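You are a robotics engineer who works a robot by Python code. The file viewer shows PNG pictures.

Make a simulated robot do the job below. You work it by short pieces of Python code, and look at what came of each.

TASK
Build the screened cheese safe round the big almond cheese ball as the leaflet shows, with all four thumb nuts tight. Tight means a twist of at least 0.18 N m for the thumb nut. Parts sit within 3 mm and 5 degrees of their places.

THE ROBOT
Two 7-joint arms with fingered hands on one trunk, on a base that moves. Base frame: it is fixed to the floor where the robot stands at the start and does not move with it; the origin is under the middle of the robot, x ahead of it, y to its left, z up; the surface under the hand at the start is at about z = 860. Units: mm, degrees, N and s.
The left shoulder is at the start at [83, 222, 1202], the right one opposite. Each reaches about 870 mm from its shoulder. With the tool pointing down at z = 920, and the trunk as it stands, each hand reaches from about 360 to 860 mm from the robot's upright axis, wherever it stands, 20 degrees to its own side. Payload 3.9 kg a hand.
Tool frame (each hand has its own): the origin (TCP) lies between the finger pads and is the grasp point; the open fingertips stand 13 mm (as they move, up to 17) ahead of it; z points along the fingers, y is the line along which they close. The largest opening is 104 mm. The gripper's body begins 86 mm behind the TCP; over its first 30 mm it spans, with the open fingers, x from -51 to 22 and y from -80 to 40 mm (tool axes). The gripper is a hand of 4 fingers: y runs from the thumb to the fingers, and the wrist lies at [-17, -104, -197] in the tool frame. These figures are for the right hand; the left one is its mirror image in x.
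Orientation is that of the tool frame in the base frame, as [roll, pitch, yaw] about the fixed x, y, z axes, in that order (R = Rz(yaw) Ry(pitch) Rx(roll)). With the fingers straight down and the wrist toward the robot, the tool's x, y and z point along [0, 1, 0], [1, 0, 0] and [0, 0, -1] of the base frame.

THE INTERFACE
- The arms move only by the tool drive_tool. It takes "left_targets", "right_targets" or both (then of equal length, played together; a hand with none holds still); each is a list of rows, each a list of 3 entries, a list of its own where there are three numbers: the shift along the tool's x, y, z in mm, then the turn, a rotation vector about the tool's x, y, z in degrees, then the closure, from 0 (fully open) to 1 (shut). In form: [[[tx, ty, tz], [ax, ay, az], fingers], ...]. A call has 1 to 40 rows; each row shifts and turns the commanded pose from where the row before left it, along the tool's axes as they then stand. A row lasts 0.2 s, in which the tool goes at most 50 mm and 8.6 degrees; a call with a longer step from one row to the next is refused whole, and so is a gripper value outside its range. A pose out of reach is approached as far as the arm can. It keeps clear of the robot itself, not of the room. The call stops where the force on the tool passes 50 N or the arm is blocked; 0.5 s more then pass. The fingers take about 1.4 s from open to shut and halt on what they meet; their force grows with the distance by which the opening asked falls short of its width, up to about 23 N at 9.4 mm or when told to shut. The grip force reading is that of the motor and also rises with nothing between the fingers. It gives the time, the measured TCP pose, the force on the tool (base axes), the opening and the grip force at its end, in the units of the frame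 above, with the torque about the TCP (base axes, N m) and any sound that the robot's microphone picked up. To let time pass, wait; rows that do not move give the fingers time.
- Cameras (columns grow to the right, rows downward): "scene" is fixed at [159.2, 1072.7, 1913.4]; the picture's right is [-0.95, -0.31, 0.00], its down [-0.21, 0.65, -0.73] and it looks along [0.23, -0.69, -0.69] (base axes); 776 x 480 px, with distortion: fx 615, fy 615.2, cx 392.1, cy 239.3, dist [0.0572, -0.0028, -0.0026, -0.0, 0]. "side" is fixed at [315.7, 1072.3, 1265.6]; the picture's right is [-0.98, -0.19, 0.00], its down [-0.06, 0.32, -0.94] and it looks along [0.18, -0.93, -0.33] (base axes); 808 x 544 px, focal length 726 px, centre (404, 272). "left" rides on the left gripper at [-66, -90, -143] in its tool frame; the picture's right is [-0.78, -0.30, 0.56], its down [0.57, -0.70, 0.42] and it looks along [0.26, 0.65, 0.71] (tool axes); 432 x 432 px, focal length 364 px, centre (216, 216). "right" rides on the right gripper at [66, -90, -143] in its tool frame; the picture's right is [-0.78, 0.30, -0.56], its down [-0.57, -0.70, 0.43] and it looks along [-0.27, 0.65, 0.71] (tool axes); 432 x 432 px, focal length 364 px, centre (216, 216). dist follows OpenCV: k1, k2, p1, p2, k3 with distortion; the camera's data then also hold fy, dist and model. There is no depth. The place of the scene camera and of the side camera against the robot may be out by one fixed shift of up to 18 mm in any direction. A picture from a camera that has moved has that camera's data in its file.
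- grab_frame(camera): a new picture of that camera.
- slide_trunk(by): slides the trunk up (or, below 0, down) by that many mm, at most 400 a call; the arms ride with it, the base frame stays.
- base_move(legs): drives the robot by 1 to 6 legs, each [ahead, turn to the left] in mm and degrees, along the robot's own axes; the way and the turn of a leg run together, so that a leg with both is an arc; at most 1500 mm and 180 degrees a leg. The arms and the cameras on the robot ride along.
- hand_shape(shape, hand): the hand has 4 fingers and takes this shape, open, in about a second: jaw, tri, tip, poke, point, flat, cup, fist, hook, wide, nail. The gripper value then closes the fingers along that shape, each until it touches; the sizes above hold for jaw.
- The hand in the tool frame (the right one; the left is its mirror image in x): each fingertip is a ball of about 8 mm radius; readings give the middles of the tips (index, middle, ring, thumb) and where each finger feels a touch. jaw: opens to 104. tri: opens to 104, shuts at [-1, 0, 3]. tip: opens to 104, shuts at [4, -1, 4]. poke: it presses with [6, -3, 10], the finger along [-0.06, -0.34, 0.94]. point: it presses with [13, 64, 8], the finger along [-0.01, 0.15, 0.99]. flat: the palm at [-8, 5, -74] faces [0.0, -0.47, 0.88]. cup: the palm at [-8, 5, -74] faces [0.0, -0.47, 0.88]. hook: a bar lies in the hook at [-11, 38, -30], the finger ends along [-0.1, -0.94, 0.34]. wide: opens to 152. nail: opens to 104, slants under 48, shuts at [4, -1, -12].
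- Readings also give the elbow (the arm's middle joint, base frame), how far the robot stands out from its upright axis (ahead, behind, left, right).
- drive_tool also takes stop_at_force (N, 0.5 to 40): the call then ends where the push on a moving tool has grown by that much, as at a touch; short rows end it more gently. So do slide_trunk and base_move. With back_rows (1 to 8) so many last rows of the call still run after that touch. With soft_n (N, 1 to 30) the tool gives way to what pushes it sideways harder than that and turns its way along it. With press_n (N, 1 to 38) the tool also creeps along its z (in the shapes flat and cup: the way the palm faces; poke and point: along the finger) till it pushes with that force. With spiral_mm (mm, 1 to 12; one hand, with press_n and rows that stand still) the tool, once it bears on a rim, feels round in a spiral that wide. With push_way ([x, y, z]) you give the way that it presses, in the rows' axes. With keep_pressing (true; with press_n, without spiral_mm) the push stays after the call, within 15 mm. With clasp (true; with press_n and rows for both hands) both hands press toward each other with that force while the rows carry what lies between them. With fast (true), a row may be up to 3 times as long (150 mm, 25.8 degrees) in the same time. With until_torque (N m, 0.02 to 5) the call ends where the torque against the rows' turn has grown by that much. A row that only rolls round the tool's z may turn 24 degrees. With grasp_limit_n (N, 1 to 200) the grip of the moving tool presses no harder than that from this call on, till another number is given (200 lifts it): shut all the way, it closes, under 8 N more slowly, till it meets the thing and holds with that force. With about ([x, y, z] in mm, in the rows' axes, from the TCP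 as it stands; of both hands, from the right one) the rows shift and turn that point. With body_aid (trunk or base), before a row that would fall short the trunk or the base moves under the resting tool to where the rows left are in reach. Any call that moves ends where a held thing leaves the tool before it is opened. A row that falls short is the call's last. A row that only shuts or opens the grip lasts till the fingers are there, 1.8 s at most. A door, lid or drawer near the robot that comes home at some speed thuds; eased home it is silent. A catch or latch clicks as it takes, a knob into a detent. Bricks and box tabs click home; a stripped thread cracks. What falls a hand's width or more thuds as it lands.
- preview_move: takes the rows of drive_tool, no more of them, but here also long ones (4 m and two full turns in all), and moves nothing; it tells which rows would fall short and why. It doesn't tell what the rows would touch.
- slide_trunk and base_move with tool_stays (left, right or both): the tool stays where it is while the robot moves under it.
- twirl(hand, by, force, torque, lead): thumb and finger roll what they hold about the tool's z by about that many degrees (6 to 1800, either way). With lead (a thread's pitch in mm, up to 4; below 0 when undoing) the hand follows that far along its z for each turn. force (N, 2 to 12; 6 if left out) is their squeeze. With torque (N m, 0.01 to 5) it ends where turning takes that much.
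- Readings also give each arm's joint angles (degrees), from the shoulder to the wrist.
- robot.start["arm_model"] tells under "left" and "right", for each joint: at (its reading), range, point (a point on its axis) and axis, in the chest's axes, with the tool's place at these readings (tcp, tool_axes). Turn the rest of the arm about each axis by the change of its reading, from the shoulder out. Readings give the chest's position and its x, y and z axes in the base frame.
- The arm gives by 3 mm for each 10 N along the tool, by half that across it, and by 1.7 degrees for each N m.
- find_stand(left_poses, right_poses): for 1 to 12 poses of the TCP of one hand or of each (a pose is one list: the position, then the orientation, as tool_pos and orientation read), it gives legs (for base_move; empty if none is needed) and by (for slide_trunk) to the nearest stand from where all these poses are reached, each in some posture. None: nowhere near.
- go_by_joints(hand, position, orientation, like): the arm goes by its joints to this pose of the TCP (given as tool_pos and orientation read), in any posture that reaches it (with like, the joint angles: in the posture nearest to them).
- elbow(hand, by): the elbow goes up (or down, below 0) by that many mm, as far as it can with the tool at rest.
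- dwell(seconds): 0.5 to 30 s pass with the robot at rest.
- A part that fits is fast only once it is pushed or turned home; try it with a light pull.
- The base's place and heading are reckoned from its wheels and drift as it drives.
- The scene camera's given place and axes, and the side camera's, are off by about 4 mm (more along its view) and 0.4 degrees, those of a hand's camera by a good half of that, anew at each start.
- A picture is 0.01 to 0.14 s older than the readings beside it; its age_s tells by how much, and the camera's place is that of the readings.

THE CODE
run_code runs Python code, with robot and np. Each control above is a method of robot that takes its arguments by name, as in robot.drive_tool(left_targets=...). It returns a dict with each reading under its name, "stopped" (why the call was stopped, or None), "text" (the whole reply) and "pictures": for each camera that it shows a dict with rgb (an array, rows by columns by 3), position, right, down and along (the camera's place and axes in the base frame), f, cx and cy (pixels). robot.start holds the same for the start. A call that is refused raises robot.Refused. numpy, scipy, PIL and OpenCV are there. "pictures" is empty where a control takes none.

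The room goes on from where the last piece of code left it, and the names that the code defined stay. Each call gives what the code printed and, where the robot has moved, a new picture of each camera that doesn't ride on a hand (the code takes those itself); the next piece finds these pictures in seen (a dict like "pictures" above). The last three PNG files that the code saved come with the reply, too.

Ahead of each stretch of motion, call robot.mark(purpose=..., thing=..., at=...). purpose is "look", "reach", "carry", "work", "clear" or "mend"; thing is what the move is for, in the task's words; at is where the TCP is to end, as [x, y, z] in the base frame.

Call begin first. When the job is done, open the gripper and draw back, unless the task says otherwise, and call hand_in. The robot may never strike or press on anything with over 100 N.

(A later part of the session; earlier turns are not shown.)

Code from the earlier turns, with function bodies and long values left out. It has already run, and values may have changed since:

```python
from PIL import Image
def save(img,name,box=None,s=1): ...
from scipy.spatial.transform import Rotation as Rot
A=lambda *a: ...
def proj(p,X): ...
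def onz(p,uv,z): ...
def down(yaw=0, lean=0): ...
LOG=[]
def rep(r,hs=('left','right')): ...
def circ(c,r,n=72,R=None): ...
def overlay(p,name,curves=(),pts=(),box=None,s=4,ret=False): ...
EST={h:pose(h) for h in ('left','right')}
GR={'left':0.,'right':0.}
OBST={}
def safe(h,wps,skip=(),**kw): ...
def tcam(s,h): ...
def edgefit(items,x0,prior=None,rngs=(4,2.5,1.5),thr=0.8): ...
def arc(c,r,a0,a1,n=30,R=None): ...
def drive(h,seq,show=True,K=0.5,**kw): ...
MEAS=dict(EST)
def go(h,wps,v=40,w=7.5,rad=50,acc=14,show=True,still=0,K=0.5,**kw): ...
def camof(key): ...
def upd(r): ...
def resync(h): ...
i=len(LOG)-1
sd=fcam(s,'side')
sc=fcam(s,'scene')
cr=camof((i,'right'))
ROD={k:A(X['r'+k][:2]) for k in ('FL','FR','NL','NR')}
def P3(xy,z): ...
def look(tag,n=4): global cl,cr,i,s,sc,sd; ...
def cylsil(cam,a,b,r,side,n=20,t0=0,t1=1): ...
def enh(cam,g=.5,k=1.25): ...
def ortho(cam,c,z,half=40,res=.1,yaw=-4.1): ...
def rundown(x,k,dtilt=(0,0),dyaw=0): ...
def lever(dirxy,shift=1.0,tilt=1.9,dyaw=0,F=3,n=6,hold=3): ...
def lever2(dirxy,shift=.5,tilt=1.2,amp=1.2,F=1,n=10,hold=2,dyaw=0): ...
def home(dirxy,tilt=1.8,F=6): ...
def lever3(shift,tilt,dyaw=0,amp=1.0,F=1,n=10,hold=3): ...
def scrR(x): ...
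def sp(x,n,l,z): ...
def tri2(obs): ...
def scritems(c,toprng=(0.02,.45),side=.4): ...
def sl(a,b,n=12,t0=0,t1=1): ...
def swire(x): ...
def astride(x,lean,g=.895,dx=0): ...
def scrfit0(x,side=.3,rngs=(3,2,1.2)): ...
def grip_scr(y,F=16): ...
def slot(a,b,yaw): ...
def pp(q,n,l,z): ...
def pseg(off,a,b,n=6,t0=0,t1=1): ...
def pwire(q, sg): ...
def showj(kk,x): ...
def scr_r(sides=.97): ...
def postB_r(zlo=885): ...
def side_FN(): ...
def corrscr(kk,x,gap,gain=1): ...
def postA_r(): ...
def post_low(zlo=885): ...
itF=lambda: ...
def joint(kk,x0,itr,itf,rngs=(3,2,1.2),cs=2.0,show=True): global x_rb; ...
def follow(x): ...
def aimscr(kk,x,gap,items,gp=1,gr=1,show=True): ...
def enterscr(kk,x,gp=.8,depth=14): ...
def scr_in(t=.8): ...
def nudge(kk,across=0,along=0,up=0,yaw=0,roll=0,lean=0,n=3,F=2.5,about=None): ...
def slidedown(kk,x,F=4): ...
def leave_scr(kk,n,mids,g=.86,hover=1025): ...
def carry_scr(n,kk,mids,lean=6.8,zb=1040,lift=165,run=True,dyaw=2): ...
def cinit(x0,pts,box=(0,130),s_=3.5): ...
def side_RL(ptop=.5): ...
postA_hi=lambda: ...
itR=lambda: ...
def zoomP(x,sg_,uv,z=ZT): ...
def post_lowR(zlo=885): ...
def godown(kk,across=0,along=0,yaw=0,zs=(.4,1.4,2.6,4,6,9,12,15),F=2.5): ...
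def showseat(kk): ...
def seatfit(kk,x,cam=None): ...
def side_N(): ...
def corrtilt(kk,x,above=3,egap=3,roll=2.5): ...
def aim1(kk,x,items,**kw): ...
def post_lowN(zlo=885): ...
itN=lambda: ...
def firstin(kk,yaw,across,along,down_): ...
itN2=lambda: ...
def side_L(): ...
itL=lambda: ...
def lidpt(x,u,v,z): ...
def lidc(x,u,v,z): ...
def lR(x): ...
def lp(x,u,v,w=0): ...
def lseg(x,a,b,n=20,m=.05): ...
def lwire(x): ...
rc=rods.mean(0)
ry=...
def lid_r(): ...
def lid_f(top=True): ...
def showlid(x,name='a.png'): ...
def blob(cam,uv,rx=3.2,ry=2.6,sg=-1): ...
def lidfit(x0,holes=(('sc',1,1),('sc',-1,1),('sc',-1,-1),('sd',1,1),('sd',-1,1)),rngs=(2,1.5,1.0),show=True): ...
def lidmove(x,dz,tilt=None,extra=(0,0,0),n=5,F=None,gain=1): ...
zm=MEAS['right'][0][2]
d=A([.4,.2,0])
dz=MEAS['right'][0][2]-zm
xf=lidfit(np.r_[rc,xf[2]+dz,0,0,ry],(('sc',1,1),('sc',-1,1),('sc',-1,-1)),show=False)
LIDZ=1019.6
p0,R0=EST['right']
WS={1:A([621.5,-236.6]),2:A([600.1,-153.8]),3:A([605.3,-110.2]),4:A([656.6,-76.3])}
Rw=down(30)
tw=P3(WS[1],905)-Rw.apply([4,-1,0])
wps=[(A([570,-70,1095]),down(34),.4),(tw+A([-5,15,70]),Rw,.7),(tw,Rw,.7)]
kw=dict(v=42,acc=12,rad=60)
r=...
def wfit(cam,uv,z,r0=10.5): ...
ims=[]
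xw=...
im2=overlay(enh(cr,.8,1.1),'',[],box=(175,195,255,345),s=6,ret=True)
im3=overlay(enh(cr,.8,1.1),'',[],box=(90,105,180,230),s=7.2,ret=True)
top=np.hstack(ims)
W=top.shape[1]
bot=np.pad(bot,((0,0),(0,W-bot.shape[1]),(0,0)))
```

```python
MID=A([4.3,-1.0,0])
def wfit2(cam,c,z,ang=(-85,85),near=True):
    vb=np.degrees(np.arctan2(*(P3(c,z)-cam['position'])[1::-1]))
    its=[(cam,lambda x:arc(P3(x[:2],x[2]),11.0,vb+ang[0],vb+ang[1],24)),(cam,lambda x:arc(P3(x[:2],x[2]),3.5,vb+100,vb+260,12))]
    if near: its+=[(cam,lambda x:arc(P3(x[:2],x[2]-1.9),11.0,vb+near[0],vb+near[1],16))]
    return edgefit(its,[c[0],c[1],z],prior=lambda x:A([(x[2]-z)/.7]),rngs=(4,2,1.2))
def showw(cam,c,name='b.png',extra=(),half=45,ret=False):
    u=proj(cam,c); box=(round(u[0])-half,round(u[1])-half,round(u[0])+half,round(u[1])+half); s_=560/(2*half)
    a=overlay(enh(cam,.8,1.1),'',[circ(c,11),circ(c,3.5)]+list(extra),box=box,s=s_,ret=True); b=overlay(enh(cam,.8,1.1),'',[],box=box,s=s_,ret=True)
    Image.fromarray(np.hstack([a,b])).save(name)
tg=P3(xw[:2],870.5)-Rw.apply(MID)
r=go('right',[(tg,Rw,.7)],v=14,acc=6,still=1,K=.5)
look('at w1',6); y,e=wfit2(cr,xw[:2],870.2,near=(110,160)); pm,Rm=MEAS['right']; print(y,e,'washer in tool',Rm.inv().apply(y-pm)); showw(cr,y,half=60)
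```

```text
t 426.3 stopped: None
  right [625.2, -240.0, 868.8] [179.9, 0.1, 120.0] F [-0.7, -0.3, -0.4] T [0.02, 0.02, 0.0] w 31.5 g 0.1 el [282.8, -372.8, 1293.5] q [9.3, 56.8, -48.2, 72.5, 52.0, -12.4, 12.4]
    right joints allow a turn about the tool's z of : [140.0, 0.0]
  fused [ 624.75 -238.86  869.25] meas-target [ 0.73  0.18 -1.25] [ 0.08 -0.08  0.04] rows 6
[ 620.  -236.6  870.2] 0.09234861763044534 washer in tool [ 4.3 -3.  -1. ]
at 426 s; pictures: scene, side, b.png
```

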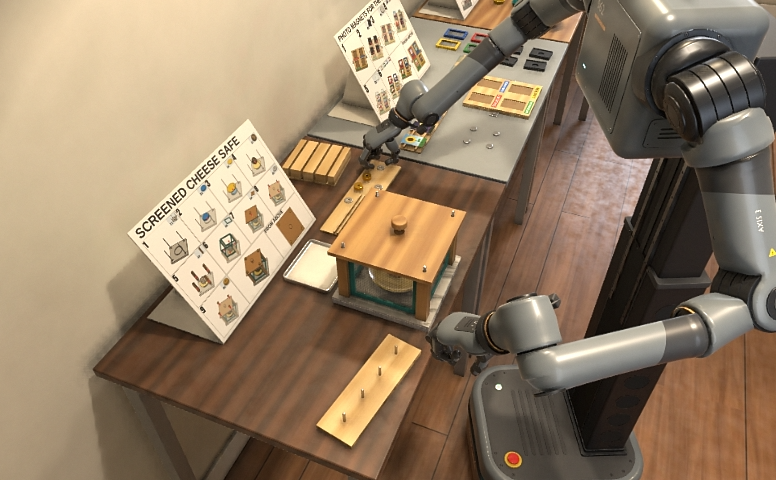

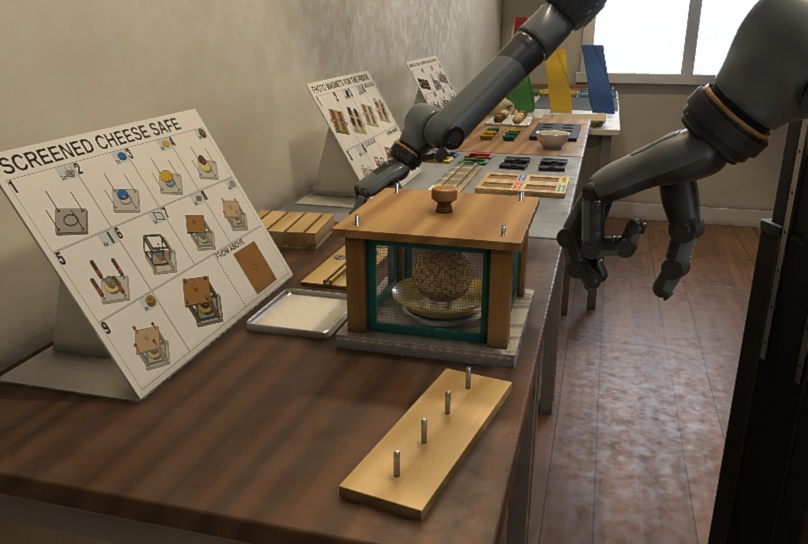

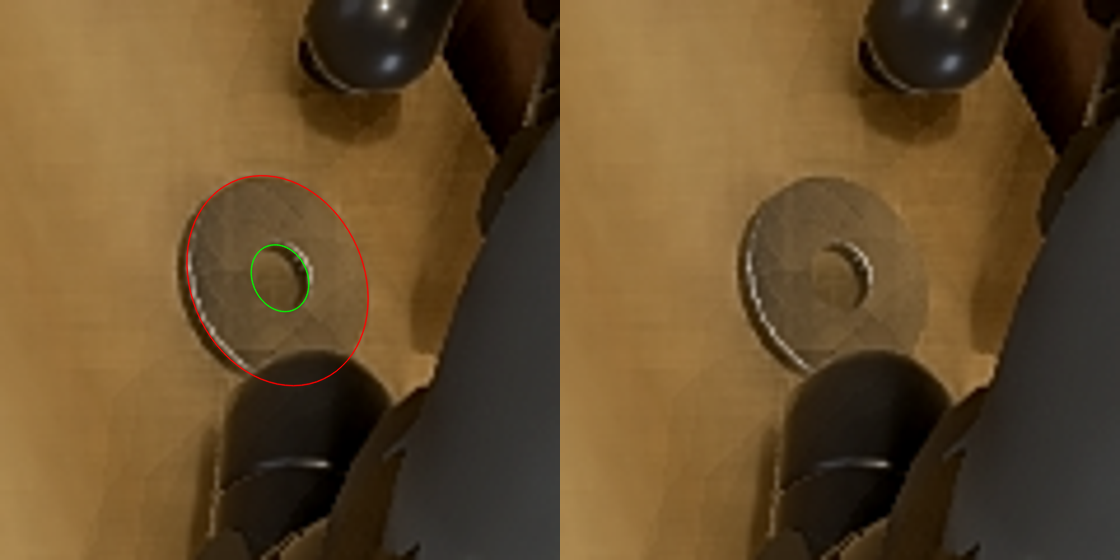

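```python
def rdrive(rows,h='right',show=True,**kw):
    r=robot.drive_tool(**{h+'_targets':rows},**kw); upd(r); GR[h]=rows[-1][2]; resync(h)
    if show: rep(r,(h,)); print('  fused',MEAS[h][0].round(2),'tips',r[h+'_fingertips'][0],r[h+'_fingertips'][3])
    return r
Z3=[0,0,0]
r=rdrive([[[0,-1.2,0.5],Z3,.7],[Z3,Z3,.7],[Z3,Z3,.7]],press_n=3)
look('pressed w1',4); y,e=wfit2(cr,y[:2],870.2,near=(110,160)); pm,Rm=MEAS['right']; print(y,e,'washer in tool',Rm.inv().apply(y-pm)); showw(cr,y,half=60)
```

```text
t 427.3 stopped: None
  right [623.7, -239.2, 865.2] [179.9, 0.0, 120.0] F [0.2, 0.4, 0.2] T [-0.01, 0.04, 0.0] w 31.5 g 0.1 el [280.6, -373.3, 1289.8] q [9.3, 56.3, -48.5, 71.7, 52.1, -11.9, 12.1]
    left_mean force : [0.16, 0.23, 0.33]
    right_mean force : [0.36, -0.09, 0.12]
    right joints allow a turn about the tool's z of : [140.0, 0.0]
  fused [ 623.1 -238.8  865.1] tips [8.5, 21.8, -12.2] [0.7, -23.9, -13.1]
[ 620.3 -236.1  870.2] 0.10787934198138906 washer in tool [ 3.7 -1.  -5. ]
at 427 s; pictures: scene, side, b.png
```

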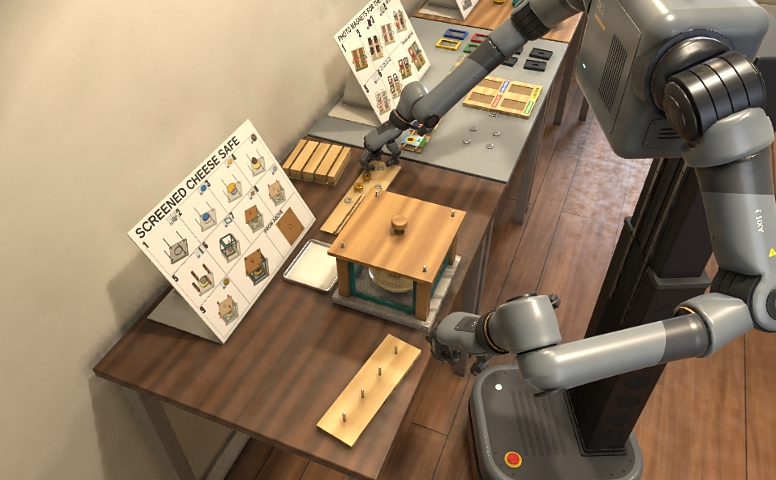

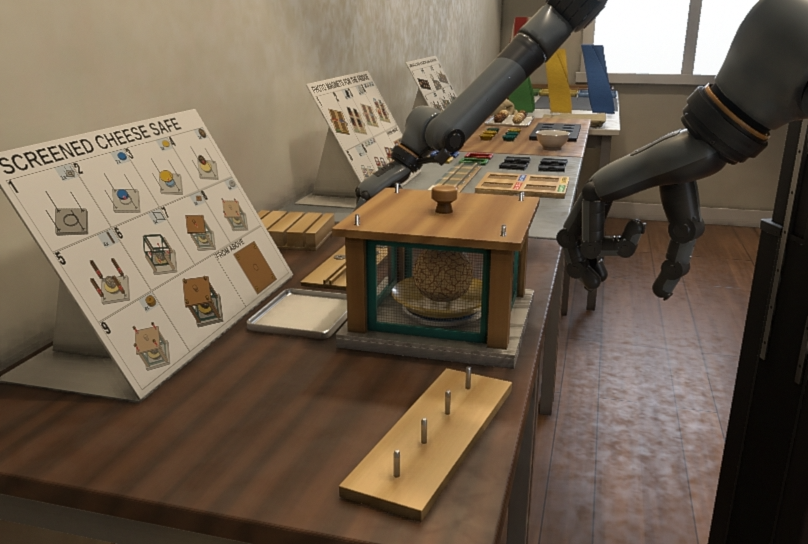

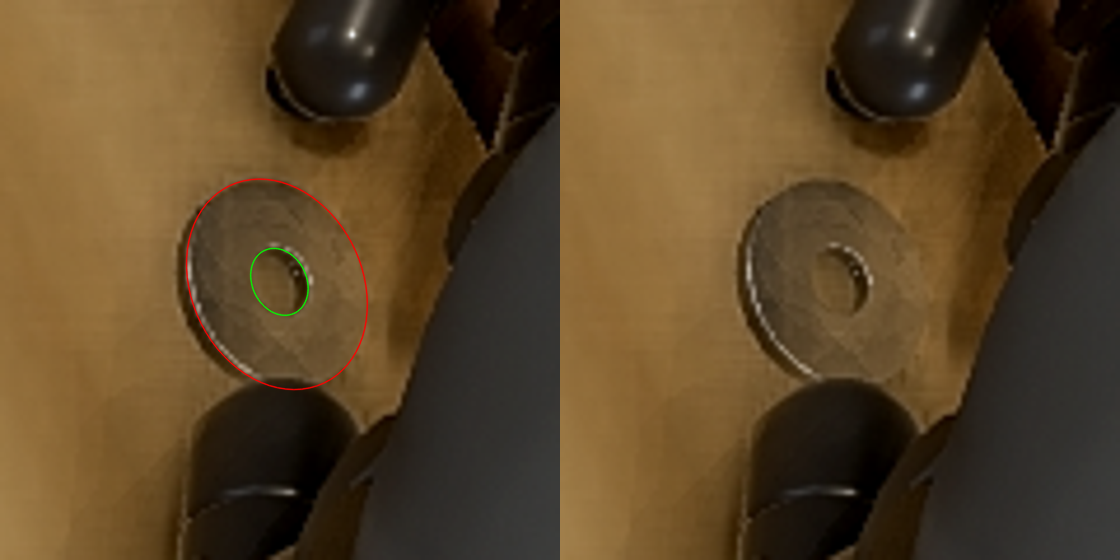

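```python
r=rdrive([[Z3,Z3,.7]]*4,press_n=3)
fz=r['right_mean force'][2]
if fz>1.5:
    r=rdrive([[Z3,Z3,1],[Z3,Z3,1]],press_n=3,grasp_limit_n=5)
look('shut w1',4); y,e=wfit2(cr,y[:2],870.2,ang=(-85,85),near=(110,140)); pm,Rm=MEAS['right']; print(y,e,'washer in tool',Rm.inv().apply(y-pm)); showw(cr,y,half=60)
```

```text
t 428.5 stopped: None
  right [623.5, -239.9, 862.3] [179.9, 0.0, 120.0] F [-0.9, -0.5, 5.2] T [0.03, 0.03, 0.03] w 31.9 g 0.1 el [284.8, -372.1, 1287.2] q [10.0, 55.9, -49.3, 70.7, 53.0, -11.3, 11.5]
    left_mean force : [0.06, 0.12, 0.22]
    right_mean force : [-0.31, 0.29, 1.3]
    right_touch : [[12.5, 18.6, -4.7], None, None, [4.5, -20.7, -5.3]]
    right joints allow a turn about the tool's z of : [130.0, 0.0]
  fused [ 622.8 -238.9  862.3] tips [8.5, 21.8, -12.2] [1.3, -23.8, -14.4]
[ 619.6 -236.1  870.2] 0.13003279384849106 washer in tool [ 4.  -1.3 -7.9]
at 429 s; pictures: scene, side, b.png
```

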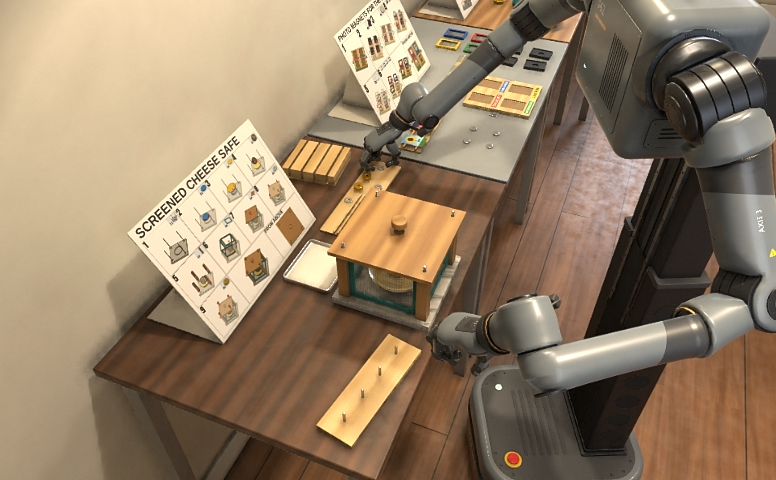

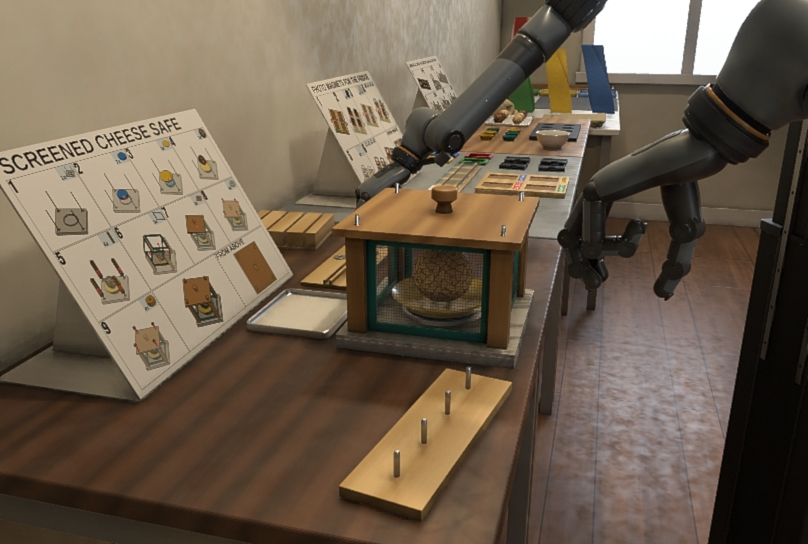

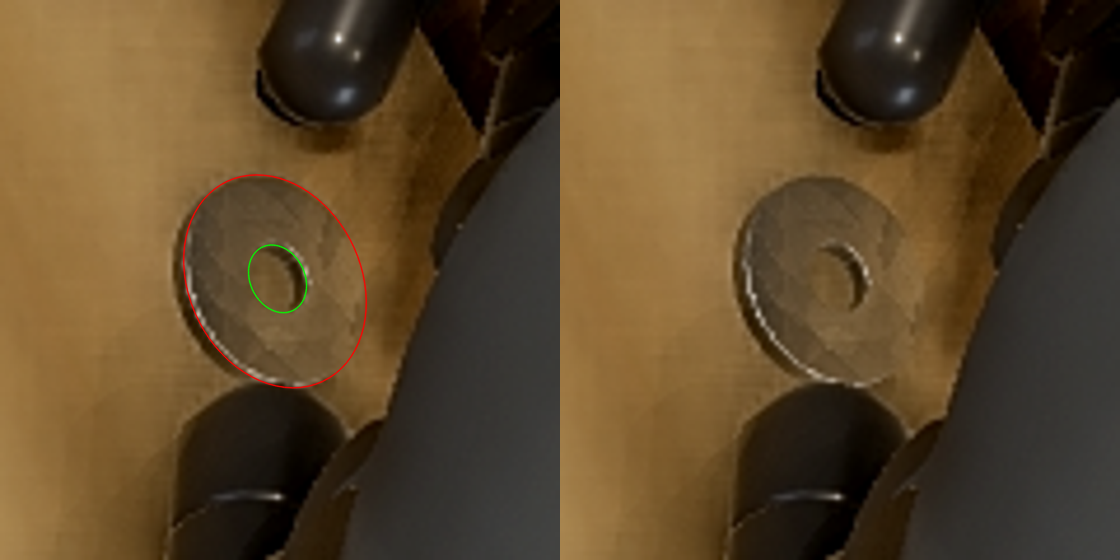

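```python
r=rdrive([[Z3,Z3,1],[Z3,Z3,1]],press_n=3,grasp_limit_n=5)
robot.mark(purpose='carry',thing='washer',at=P3(ROD['FL'],1018).round().tolist())
if 10<r['right_gripper_width']<30:
    r=rdrive([[[0,0,-4],Z3,1],[[0,0,-8],Z3,1],[[0,0,-8],Z3,1],[[0,0,-8],Z3,1]])
look('lift w1',6); pm,Rm=MEAS['right']; c=pm+Rm.apply([4,-1,-7.5]); showw(cr,c,half=45)
```

```text
t 429.4 stopped: None
  right [623.5, -239.6, 862.8] [179.8, 0.1, 120.0] F [1.7, 0.8, 3.5] T [0.04, 0.03, -0.05] w 16.7 g 1.9 el [284.8, -371.8, 1289.6] q [9.8, 56.0, -49.0, 70.9, 52.6, -11.5, 11.7]
    left_mean force : [0.03, 0.15, 0.1]
    right_mean force : [0.51, 0.54, 3.56]
    right_touch : [[5.5, 9.6, -4.2], None, None, [4.7, -12.7, -4.7]]
    right joints allow a turn about the tool's z of : [130.0, 0.0]
  fused [ 622.8 -238.7  862.8] tips [7.8, 12.9, -11.3] [1.0, -16.9, -12.8]
t 430.7 stopped: None
  right [623.6, -239.5, 890.0] [180.0, 0.1, 120.0] F [-0.7, -0.3, -0.9] T [0.03, 0.01, 0.0] w 13.3 g 5.3 el [274.4, -388.9, 1298.1] q [6.6, 59.2, -44.9, 77.7, 49.1, -14.9, 15.2]
    right_touch : [[3.0, 7.8, -5.1], None, None, [4.6, -14.1, -3.8]]
    right joints allow a turn about the tool's z of : [150.0, 0.0]
  fused [ 622.5 -238.5  890.2] tips [8.1, 12.2, -12.1] [-0.3, -17.6, -13.1]
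at 431 s; pictures: scene, side, b.png
```

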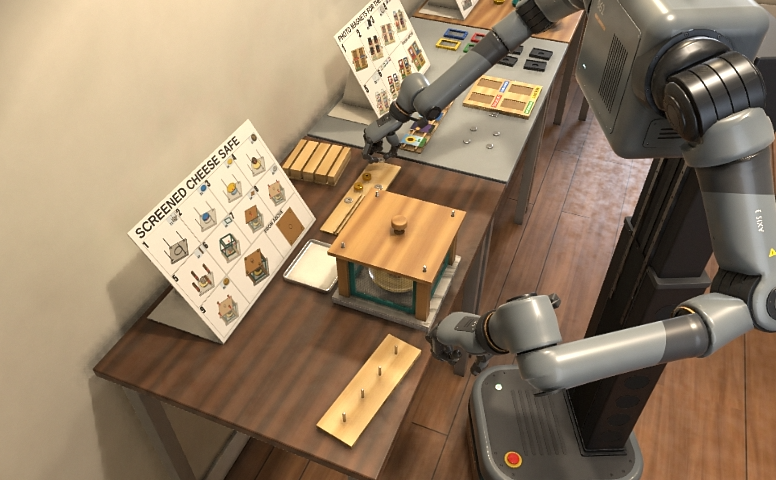

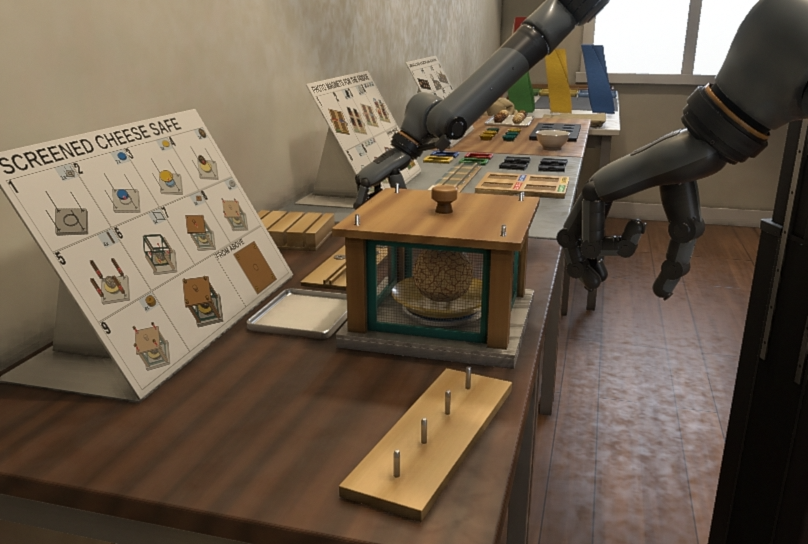

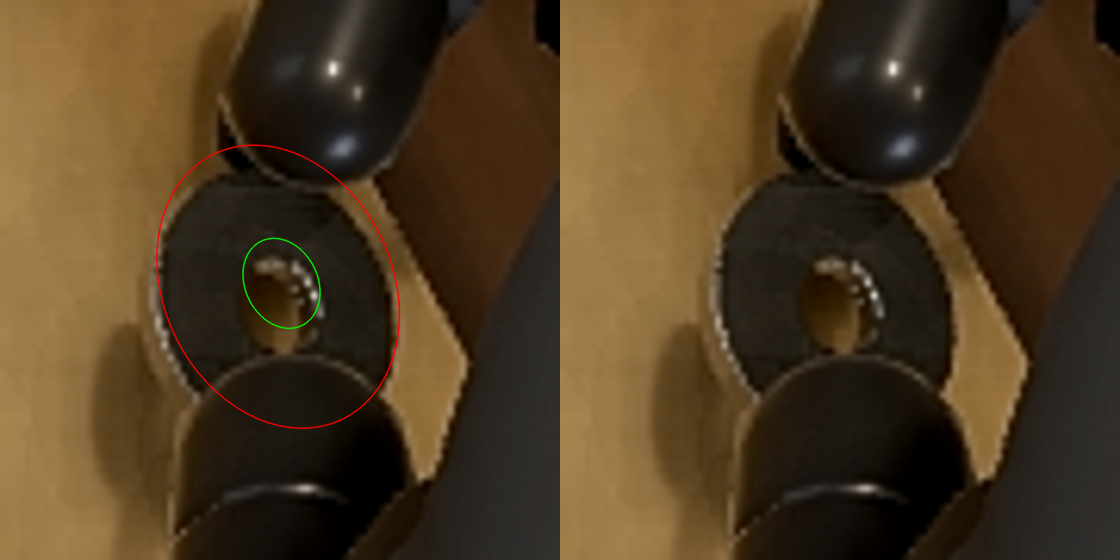

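```python
def tcamera(): 
    pm,Rm=MEAS['right']; q=dict(cr); q['position']=Rm.inv().apply(A(cr['position'])-pm)
    for k in ('right','down','along'): q[k]=Rm.inv().apply(cr[k])
    return q
def wtool(x0=(3.8,-3,-5.8),name=None):
    ct=tcam(LOG[i],'right')
    Rr=lambda x:Rot.from_rotvec(np.radians([x[3],x[4],0]))
    # tool z points down: top face at x[2], bottom at x[2]+1.9 ; far side (from camera) at bearing 125 deg in tool xy
    its=[(ct,lambda x:arc(x[:3],11,125,215,16,Rr(x))),(ct,lambda x:arc(x[:3],11,45,65,5,Rr(x))),(ct,lambda x:arc(x[:3],3.5,-60,30,10,Rr(x))),(ct,lambda x:arc(x[:3]+Rr(x).apply([0,0,1.9]),3.5,90,170,8,Rr(x))),(ct,lambda x:arc(x[:3]+Rr(x).apply([0,0,1.9]),11,-25,25,10,Rr(x)))]
    x,e=edgefit(its,np.r_[x0,0,0],prior=lambda x:A([(x[2]-x0[2])/.3,x[3]/3,x[4]/3]),rngs=(3,1.5,1))
    if name:
        u=proj(ct,x[:3]); box=(round(u[0])-35,round(u[1])-35,round(u[0])+35,round(u[1])+35)
        a=overlay(enh(ct,.7,1.2),'',[circ(x[:3],11,R=Rr(x)),circ(x[:3],3.5,R=Rr(x)),circ(x[:3]+Rr(x).apply([0,0,1.9]),3.5,R=Rr(x)),circ(x[:3]+Rr(x).apply([0,0,1.9]),11,R=Rr(x))],box=box,s=9,ret=True); Image.fromarray(np.hstack([a,overlay(enh(ct,.7,1.2),'',box=box,s=9,ret=True)])).save(name)
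    print('washer in tool',x.round(2).tolist(),round(e,2)); return x
wt=wtool(name='a.png')
OFF=A([2.0,0.6,1.0])
YW=36; Rp=down(YW); wb=wt[:3]+A([0,0,1.9])
tg=P3(ROD['FL'],1031.8+8)-Rp.apply(wb)-OFF
p0=EST['right'][0]
wps=[(A([618,-215,1010]),down(31),1),(A([590,-20,1070]),down(34),1),(tg+A([0,-10,32]),Rp,1),(tg,Rp,1)]
kw=dict(v=42,acc=10,rad=60)
if safe('right',wps,**kw):
    r=go('right',wps,still=1,K=0,**kw); look('w1 hover',8); save(cr['rgb'],'b.png',None,2.4); u=proj(sd,P3(ROD['FL'],1035)); save(sd['rgb'],'c.png',(int(u[0])-45,int(u[1])-45,int(u[0])+45,int(u[1])+30),10)
```

```text
washer in tool [2.78, -2.39, -5.79, -4.3, 0.91] 0.15
check ({'upper': (248, 'lidR'), 'fore': (130, 'knob'), 'hand': (84, 'knob'), 'cam': (117, 'knob')}, np.float64(0.1), array([ 35.,  19., -58.,  85.,  11., -62.,  52.])) every row is in reach
t 434.8 stopped: None
  right [545.7, 233.1, 1036.7] [-179.9, 0.0, 126.0] F [0.0, -0.1, 0.2] T [0.02, -0.02, 0.0] w 13.2 g 4.8 el [339.1, -167.5, 1240.9] q [34.4, 19.0, -57.2, 85.1, 10.6, -62.3, 51.8]
    right_touch : [[3.9, 6.3, -5.3], None, None, [-2.2, -11.8, -4.6]]
    right joints allow a turn about the tool's z of : [80.0, -100.0]
  fused [ 544.35  232.71 1036.28] meas-target [0.85 0.18 1.38] [-0.08  0.1  -0.01] rows 20
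at 435 s; pictures: scene, side, a.png, b.png, c.png
```

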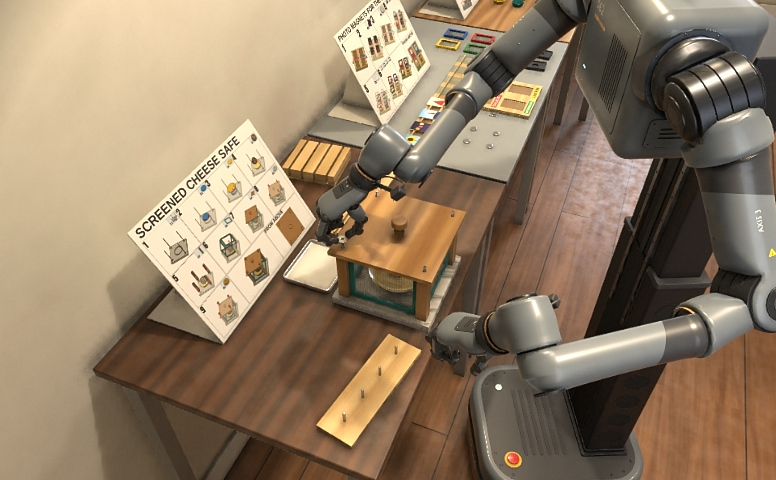

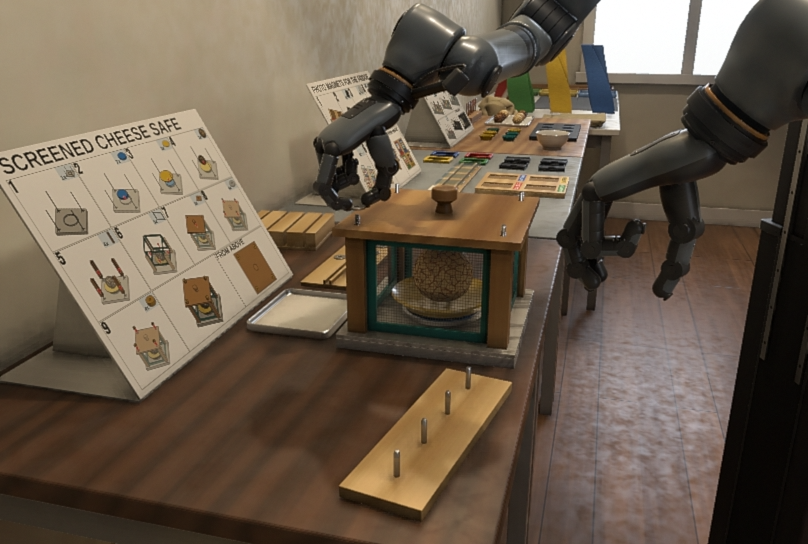

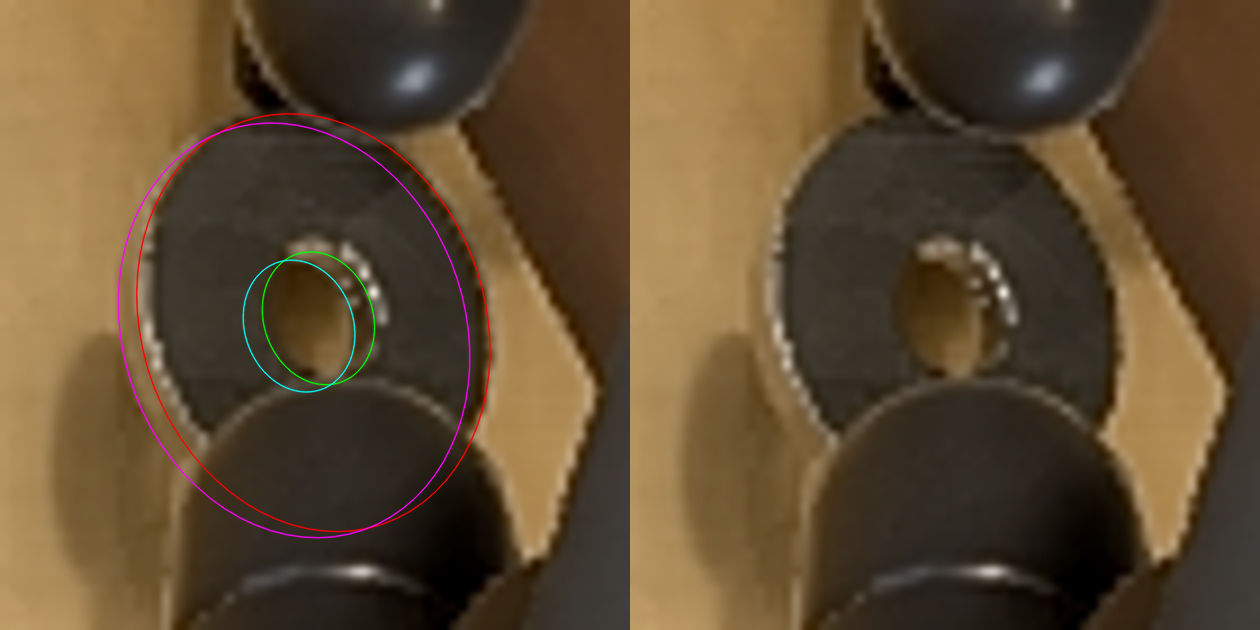

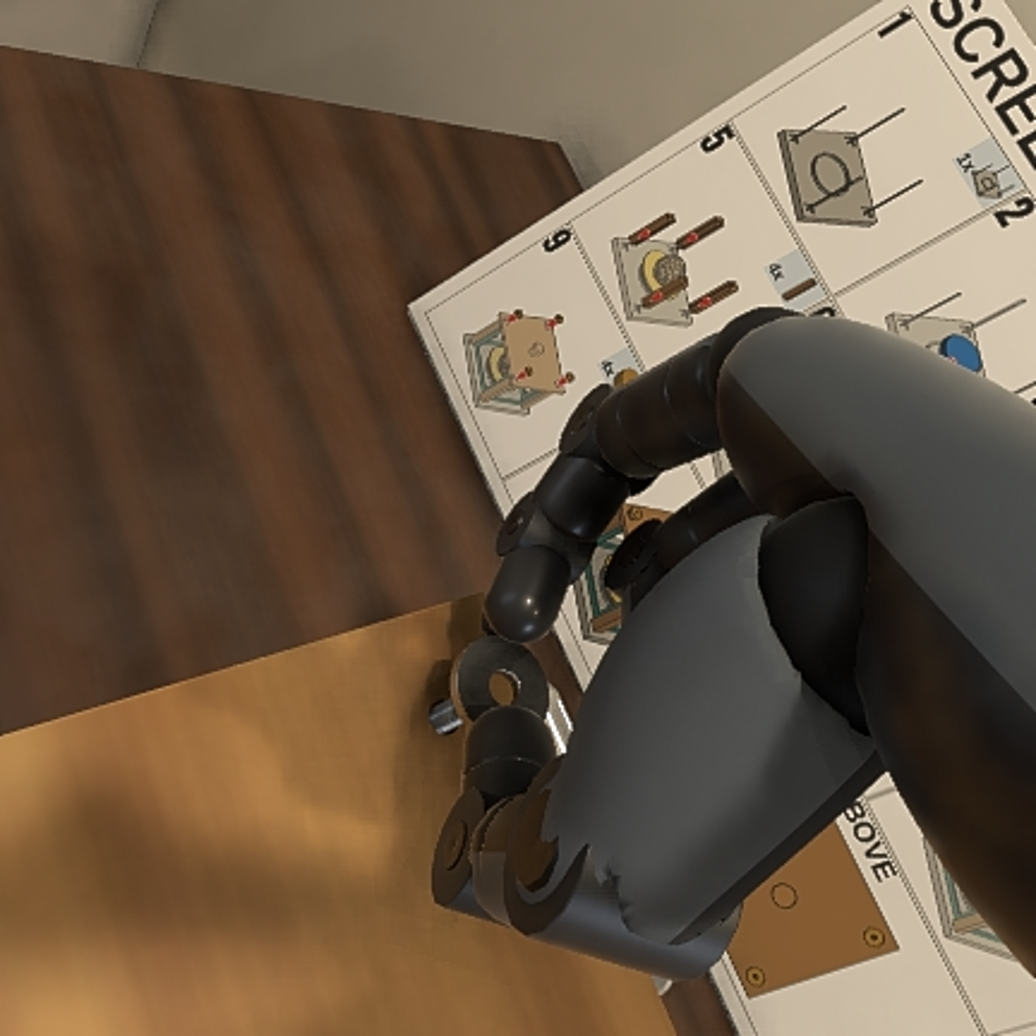

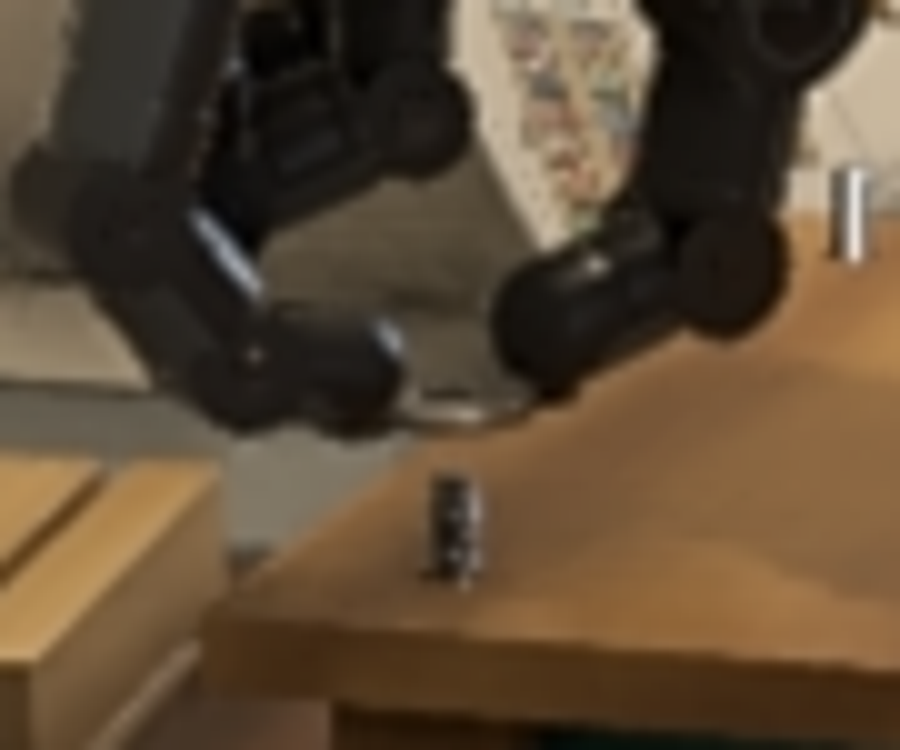

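```python
def rodreg(k,name=None):
    # hand-camera offset (dx,dy,dz) from the lid's two edges near the corner and the rod's sides
    a_,b_=dict(FL=(1,1),NL=(-1,1),NR=(-1,-1),FR=(1,-1))[k]
    base=P3(ROD[k],LIDZ); vb=np.degrees(np.arctan2(*(base-cr['position'])[1::-1]))
    its=[(cr,(lambda sg:lambda o:cylsil(cr,base-o,base-o+A([0,0,12]),3,sg,8,.15,.6))(sg)) for sg in (-1,1)]
    return its
XL=np.r_[xf[:2],LIDZ,0,0,xf[5]]
pm,Rm=MEAS['right']; wc=pm+Rm.apply([3.3,-2.4,-4.9])
def rodw(k,o,z0=LIDZ): return [circ(P3(ROD[k],z0)-o,3,24),circ(P3(ROD[k],1031.8)-o,3,24),A([P3(ROD[k],z0)-o,P3(ROD[k],1050)-o])]
u=proj(cr,wc); box=(round(u[0])-45,round(u[1])-45,round(u[0])+30,round(u[1])+30)
a=overlay(enh(cr,.7,1.2),'',rodw('FL',OFF)+[circ(wc,3.5),lwire(XL)[0]-OFF],box=box,s=9,ret=True); b=overlay(enh(cr,.7,1.2),'',box=box,s=9,ret=True)
u2=proj(sd,wc); box2=(round(u2[0])-18,round(u2[1])-14,round(u2[0])+18,round(u2[1])+22)
c=overlay(enh(sd,.6,1.3),'',rodw('FL',0)+[circ(wc+OFF,11),circ(wc+OFF,3.5)],box=box2,s=675/36,ret=True); d=overlay(enh(sd,.6,1.3),'',box=box2,s=675/36,ret=True)
Image.fromarray(np.vstack([np.hstack([a,b]),np.hstack([c[:675,:675],d[:675,:675]])])).save('a.png'); print(box,box2,wc+OFF)
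```

```text
(164, 243, 239, 318) (340, 194, 376, 230) [ 542.5  234.6 1042.2]
at 435 s; pictures: a.png
```

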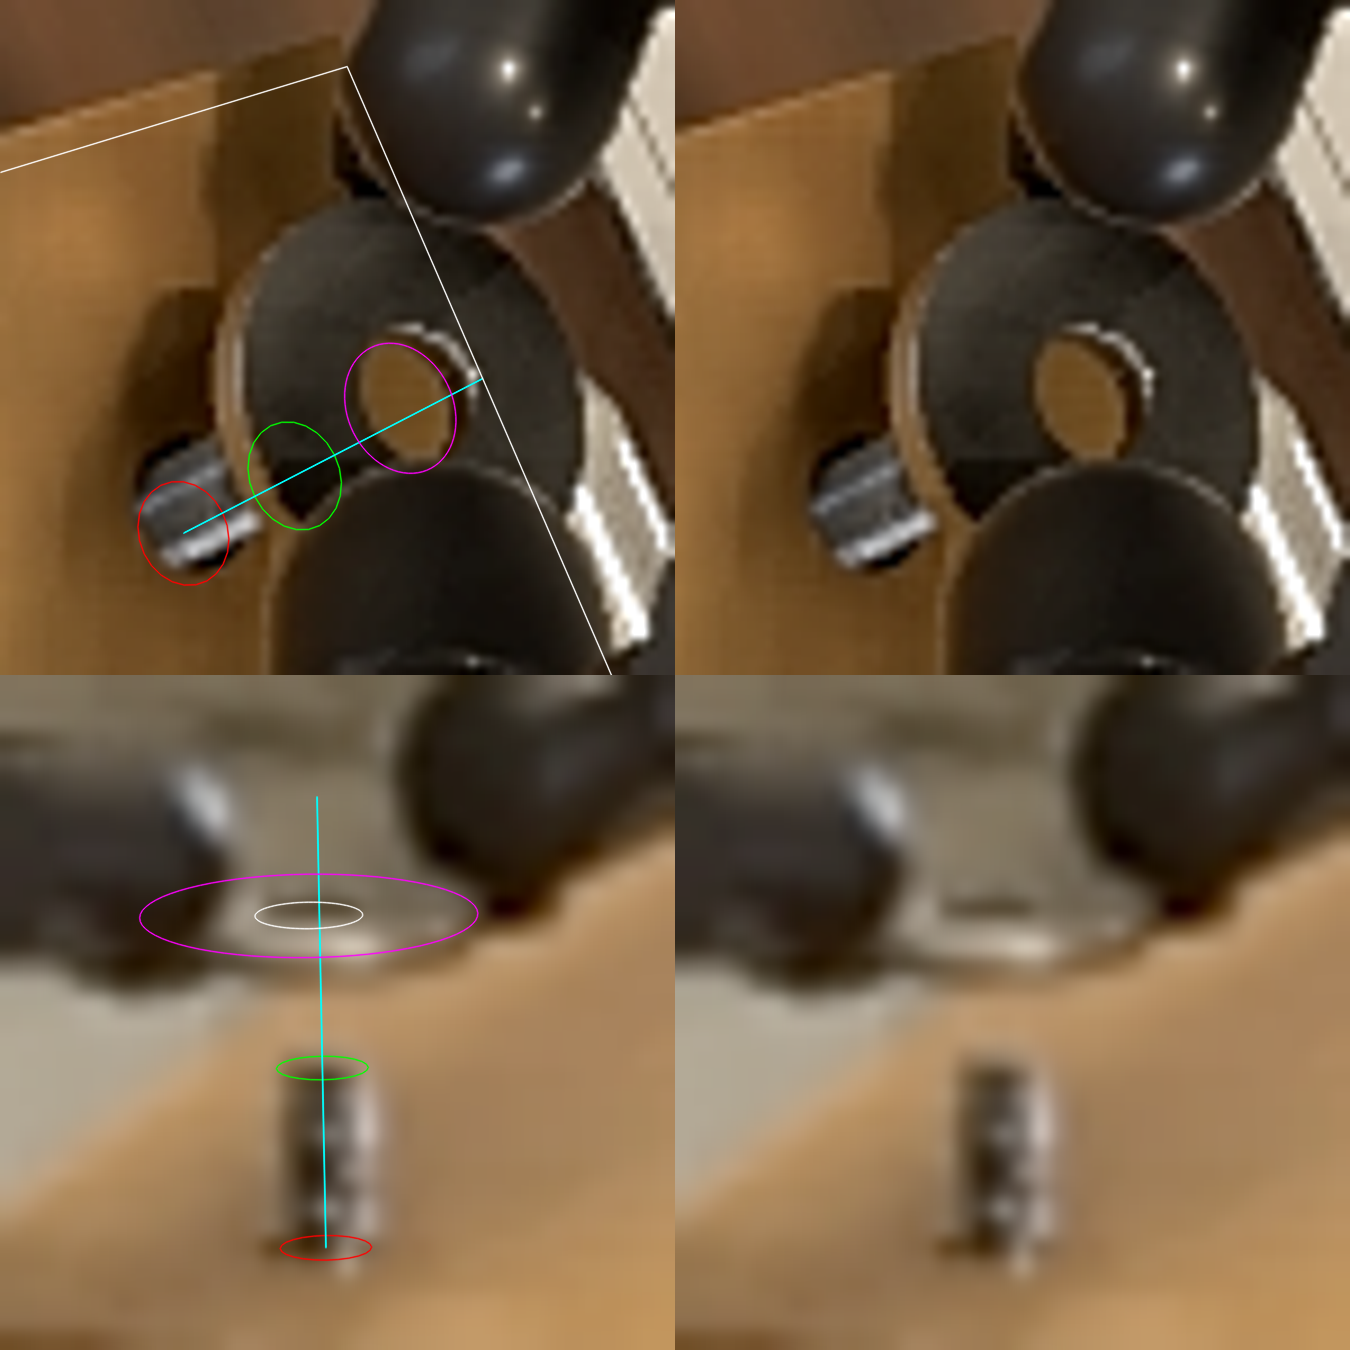

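```python
def wdown(d,h0,F=1.5):
    # h0: washer's underside above the rod tip
    p0,R0=EST['right']; z0=MEAS['right'][0][2]; d=np.r_[d,0]
    zs=[z for z in (h0*.3,h0*.6) if h0>5]+[h0-1.5,h0-.3,h0+1,h0+2.5,h0+4.5,h0+7,h0+9.5,h0+11.3,h0+12.6,h0+13.8,h0+15]
    r=drive('right',[(p0+d-A([0,0,z]),R0,1) for z in zs],K=0,stop_at_force=F); print('below tip',z0-MEAS['right'][0][2]-h0); return r
def showrod(k,name='a.png',z=1027,ex=()):
    pm,Rm=MEAS['right']; c_=P3(ROD[k],z); u=proj(cr,c_-OFF); box=(round(u[0])-40,round(u[1])-40,round(u[0])+40,round(u[1])+40)
    b=overlay(enh(cr,.7,1.2),'',box=box,s=8,ret=True); u2=proj(sd,c_); box2=(round(u2[0])-25,round(u2[1])-25,round(u2[0])+25,round(u2[1])+25)
    d=overlay(enh(sd,.6,1.3),'',ex,box=box2,s=12.8,ret=True); u3=proj(sc,c_); box3=(round(u3[0])-20,round(u3[1])-20,round(u3[0])+20,round(u3[1])+20)
    e=overlay(enh(sc,.8,1.1),'',box=box3,s=16,ret=True)
    Image.fromarray(np.hstack([b,d[:640],e[:640]])).save(name)
r=wdown(A([-0.7,0.0]),9.4); look('w1 down',6); showrod('FL')
```

```text
t 437.6 stopped: stopped in row 11 (right hand): the force on the tool changed by as much as was asked; the commanded pose now lies on the row's line, as far along as the tool got
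  right [542.5, 232.3, 1015.0] [-179.9, 0.1, 125.9] F [0.6, -0.2, 1.7] T [0.01, 0.03, -0.01] w 13.3 g 5.1 el [334.2, -161.7, 1236.4] q [33.5, 18.0, -58.1, 82.0, 9.1, -59.5, 52.4]
    right_touch : [[3.9, 8.6, -5.2], None, None, [-1.7, -11.5, -5.0]]
    right joints allow a turn about the tool's z of : [70.0, -100.0]
    stopped in row 11 (right hand) : the force on the tool changed by as much as was asked; the commanded pose now lies on the row's line, as far along as the tool got
  fused [ 542.13  232.21 1015.32] meas-target [-0.67 -0.32  4.81] [-0.08  0.08 -0.11] rows 13
below tip 11.56704317259082
at 438 s; pictures: scene, side, a.png
```

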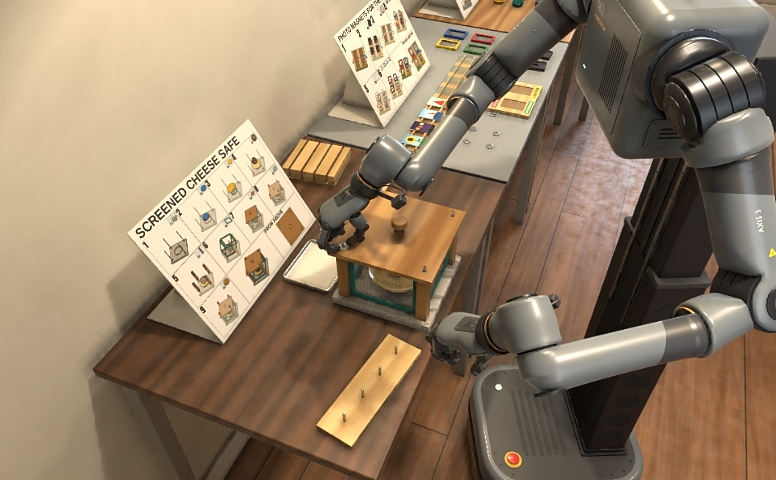

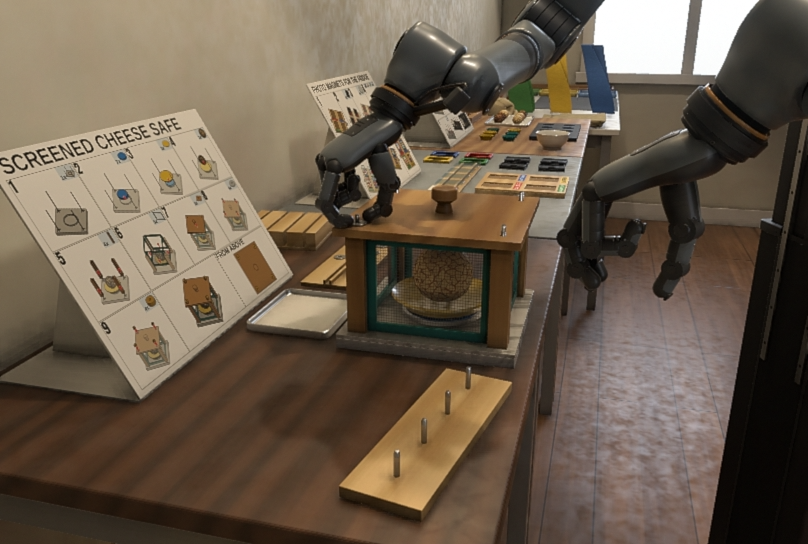

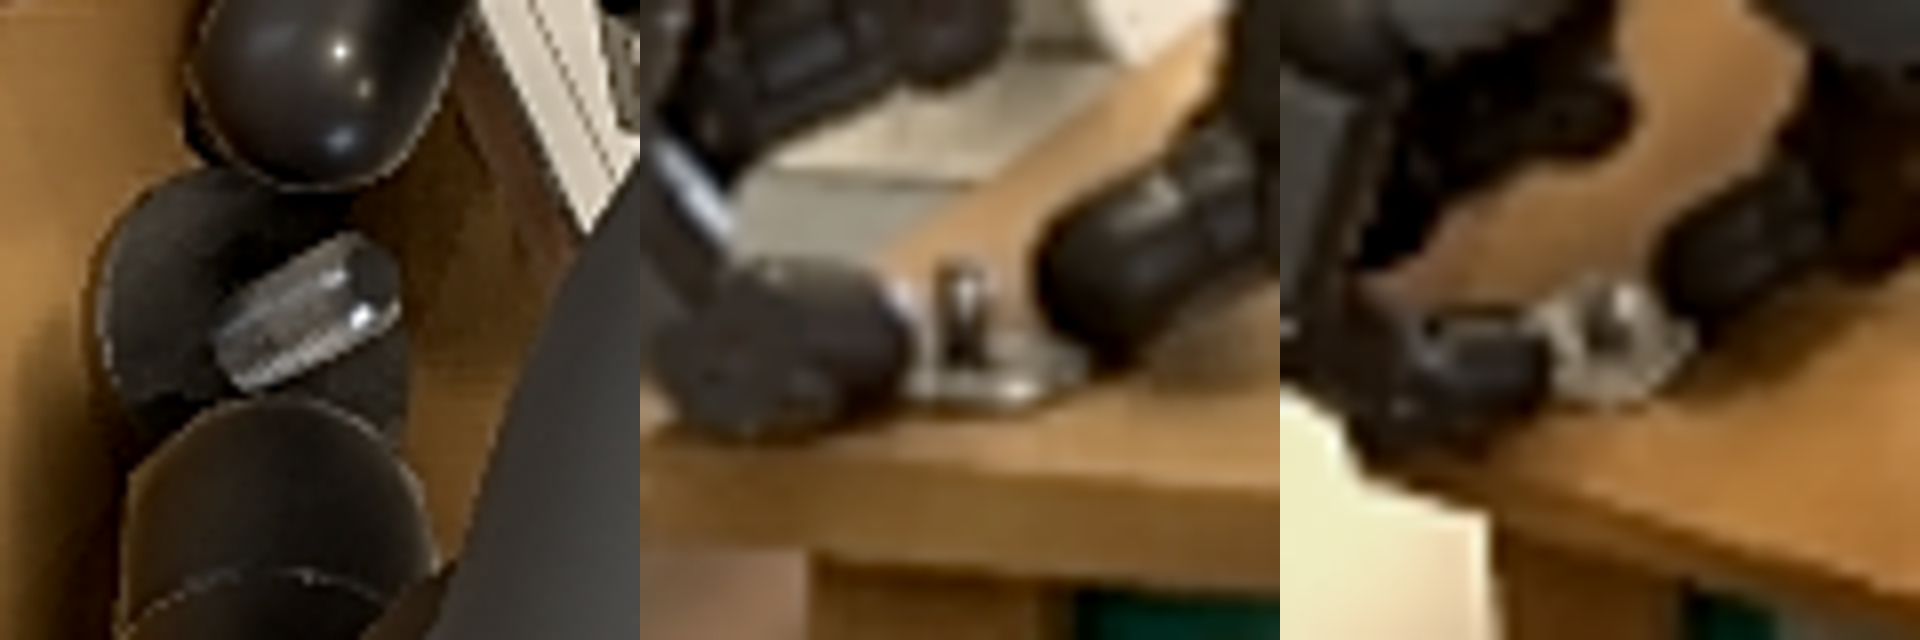

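```python
ih=[k for k,l in enumerate(LOG) if l.get('tag')=='hover w1']; print(ih, LOG[-1].keys())
ih=ih[0] if ih else len(LOG)-7
ch=camof((ih,'right')); ch0=dict(ch)
a=overlay(enh(ch,.8,1.1),'',box=(0,0,110,150),s=8,ret=True)
o=ortho(enh(ch,.8,1.1),A([630,-125]),868.0,half=75,res=.125,yaw=-4.9)
Image.fromarray(np.hstack([a,o])).save('a.png')
```

```text
[149] dict_keys(['tag', 'L', 'R', 'tipsL', 'tipsR', 'scene', 'side', 'left', 'right'])
at 438 s; pictures: none, as the robot has not moved
```

View /tmp/a.png

```text
The path /tmp/a.png does not exist. Please provide a valid path.
```

```python
print(a.shape,o.shape); import os; print(os.getcwd())
Image.fromarray(np.hstack([a,o])).save('d.png')
```

```text
(1200, 880, 3) (1200, 1200, 3)
/workdir/runs/start0
at 438 s; pictures: none, as the robot has not moved
```

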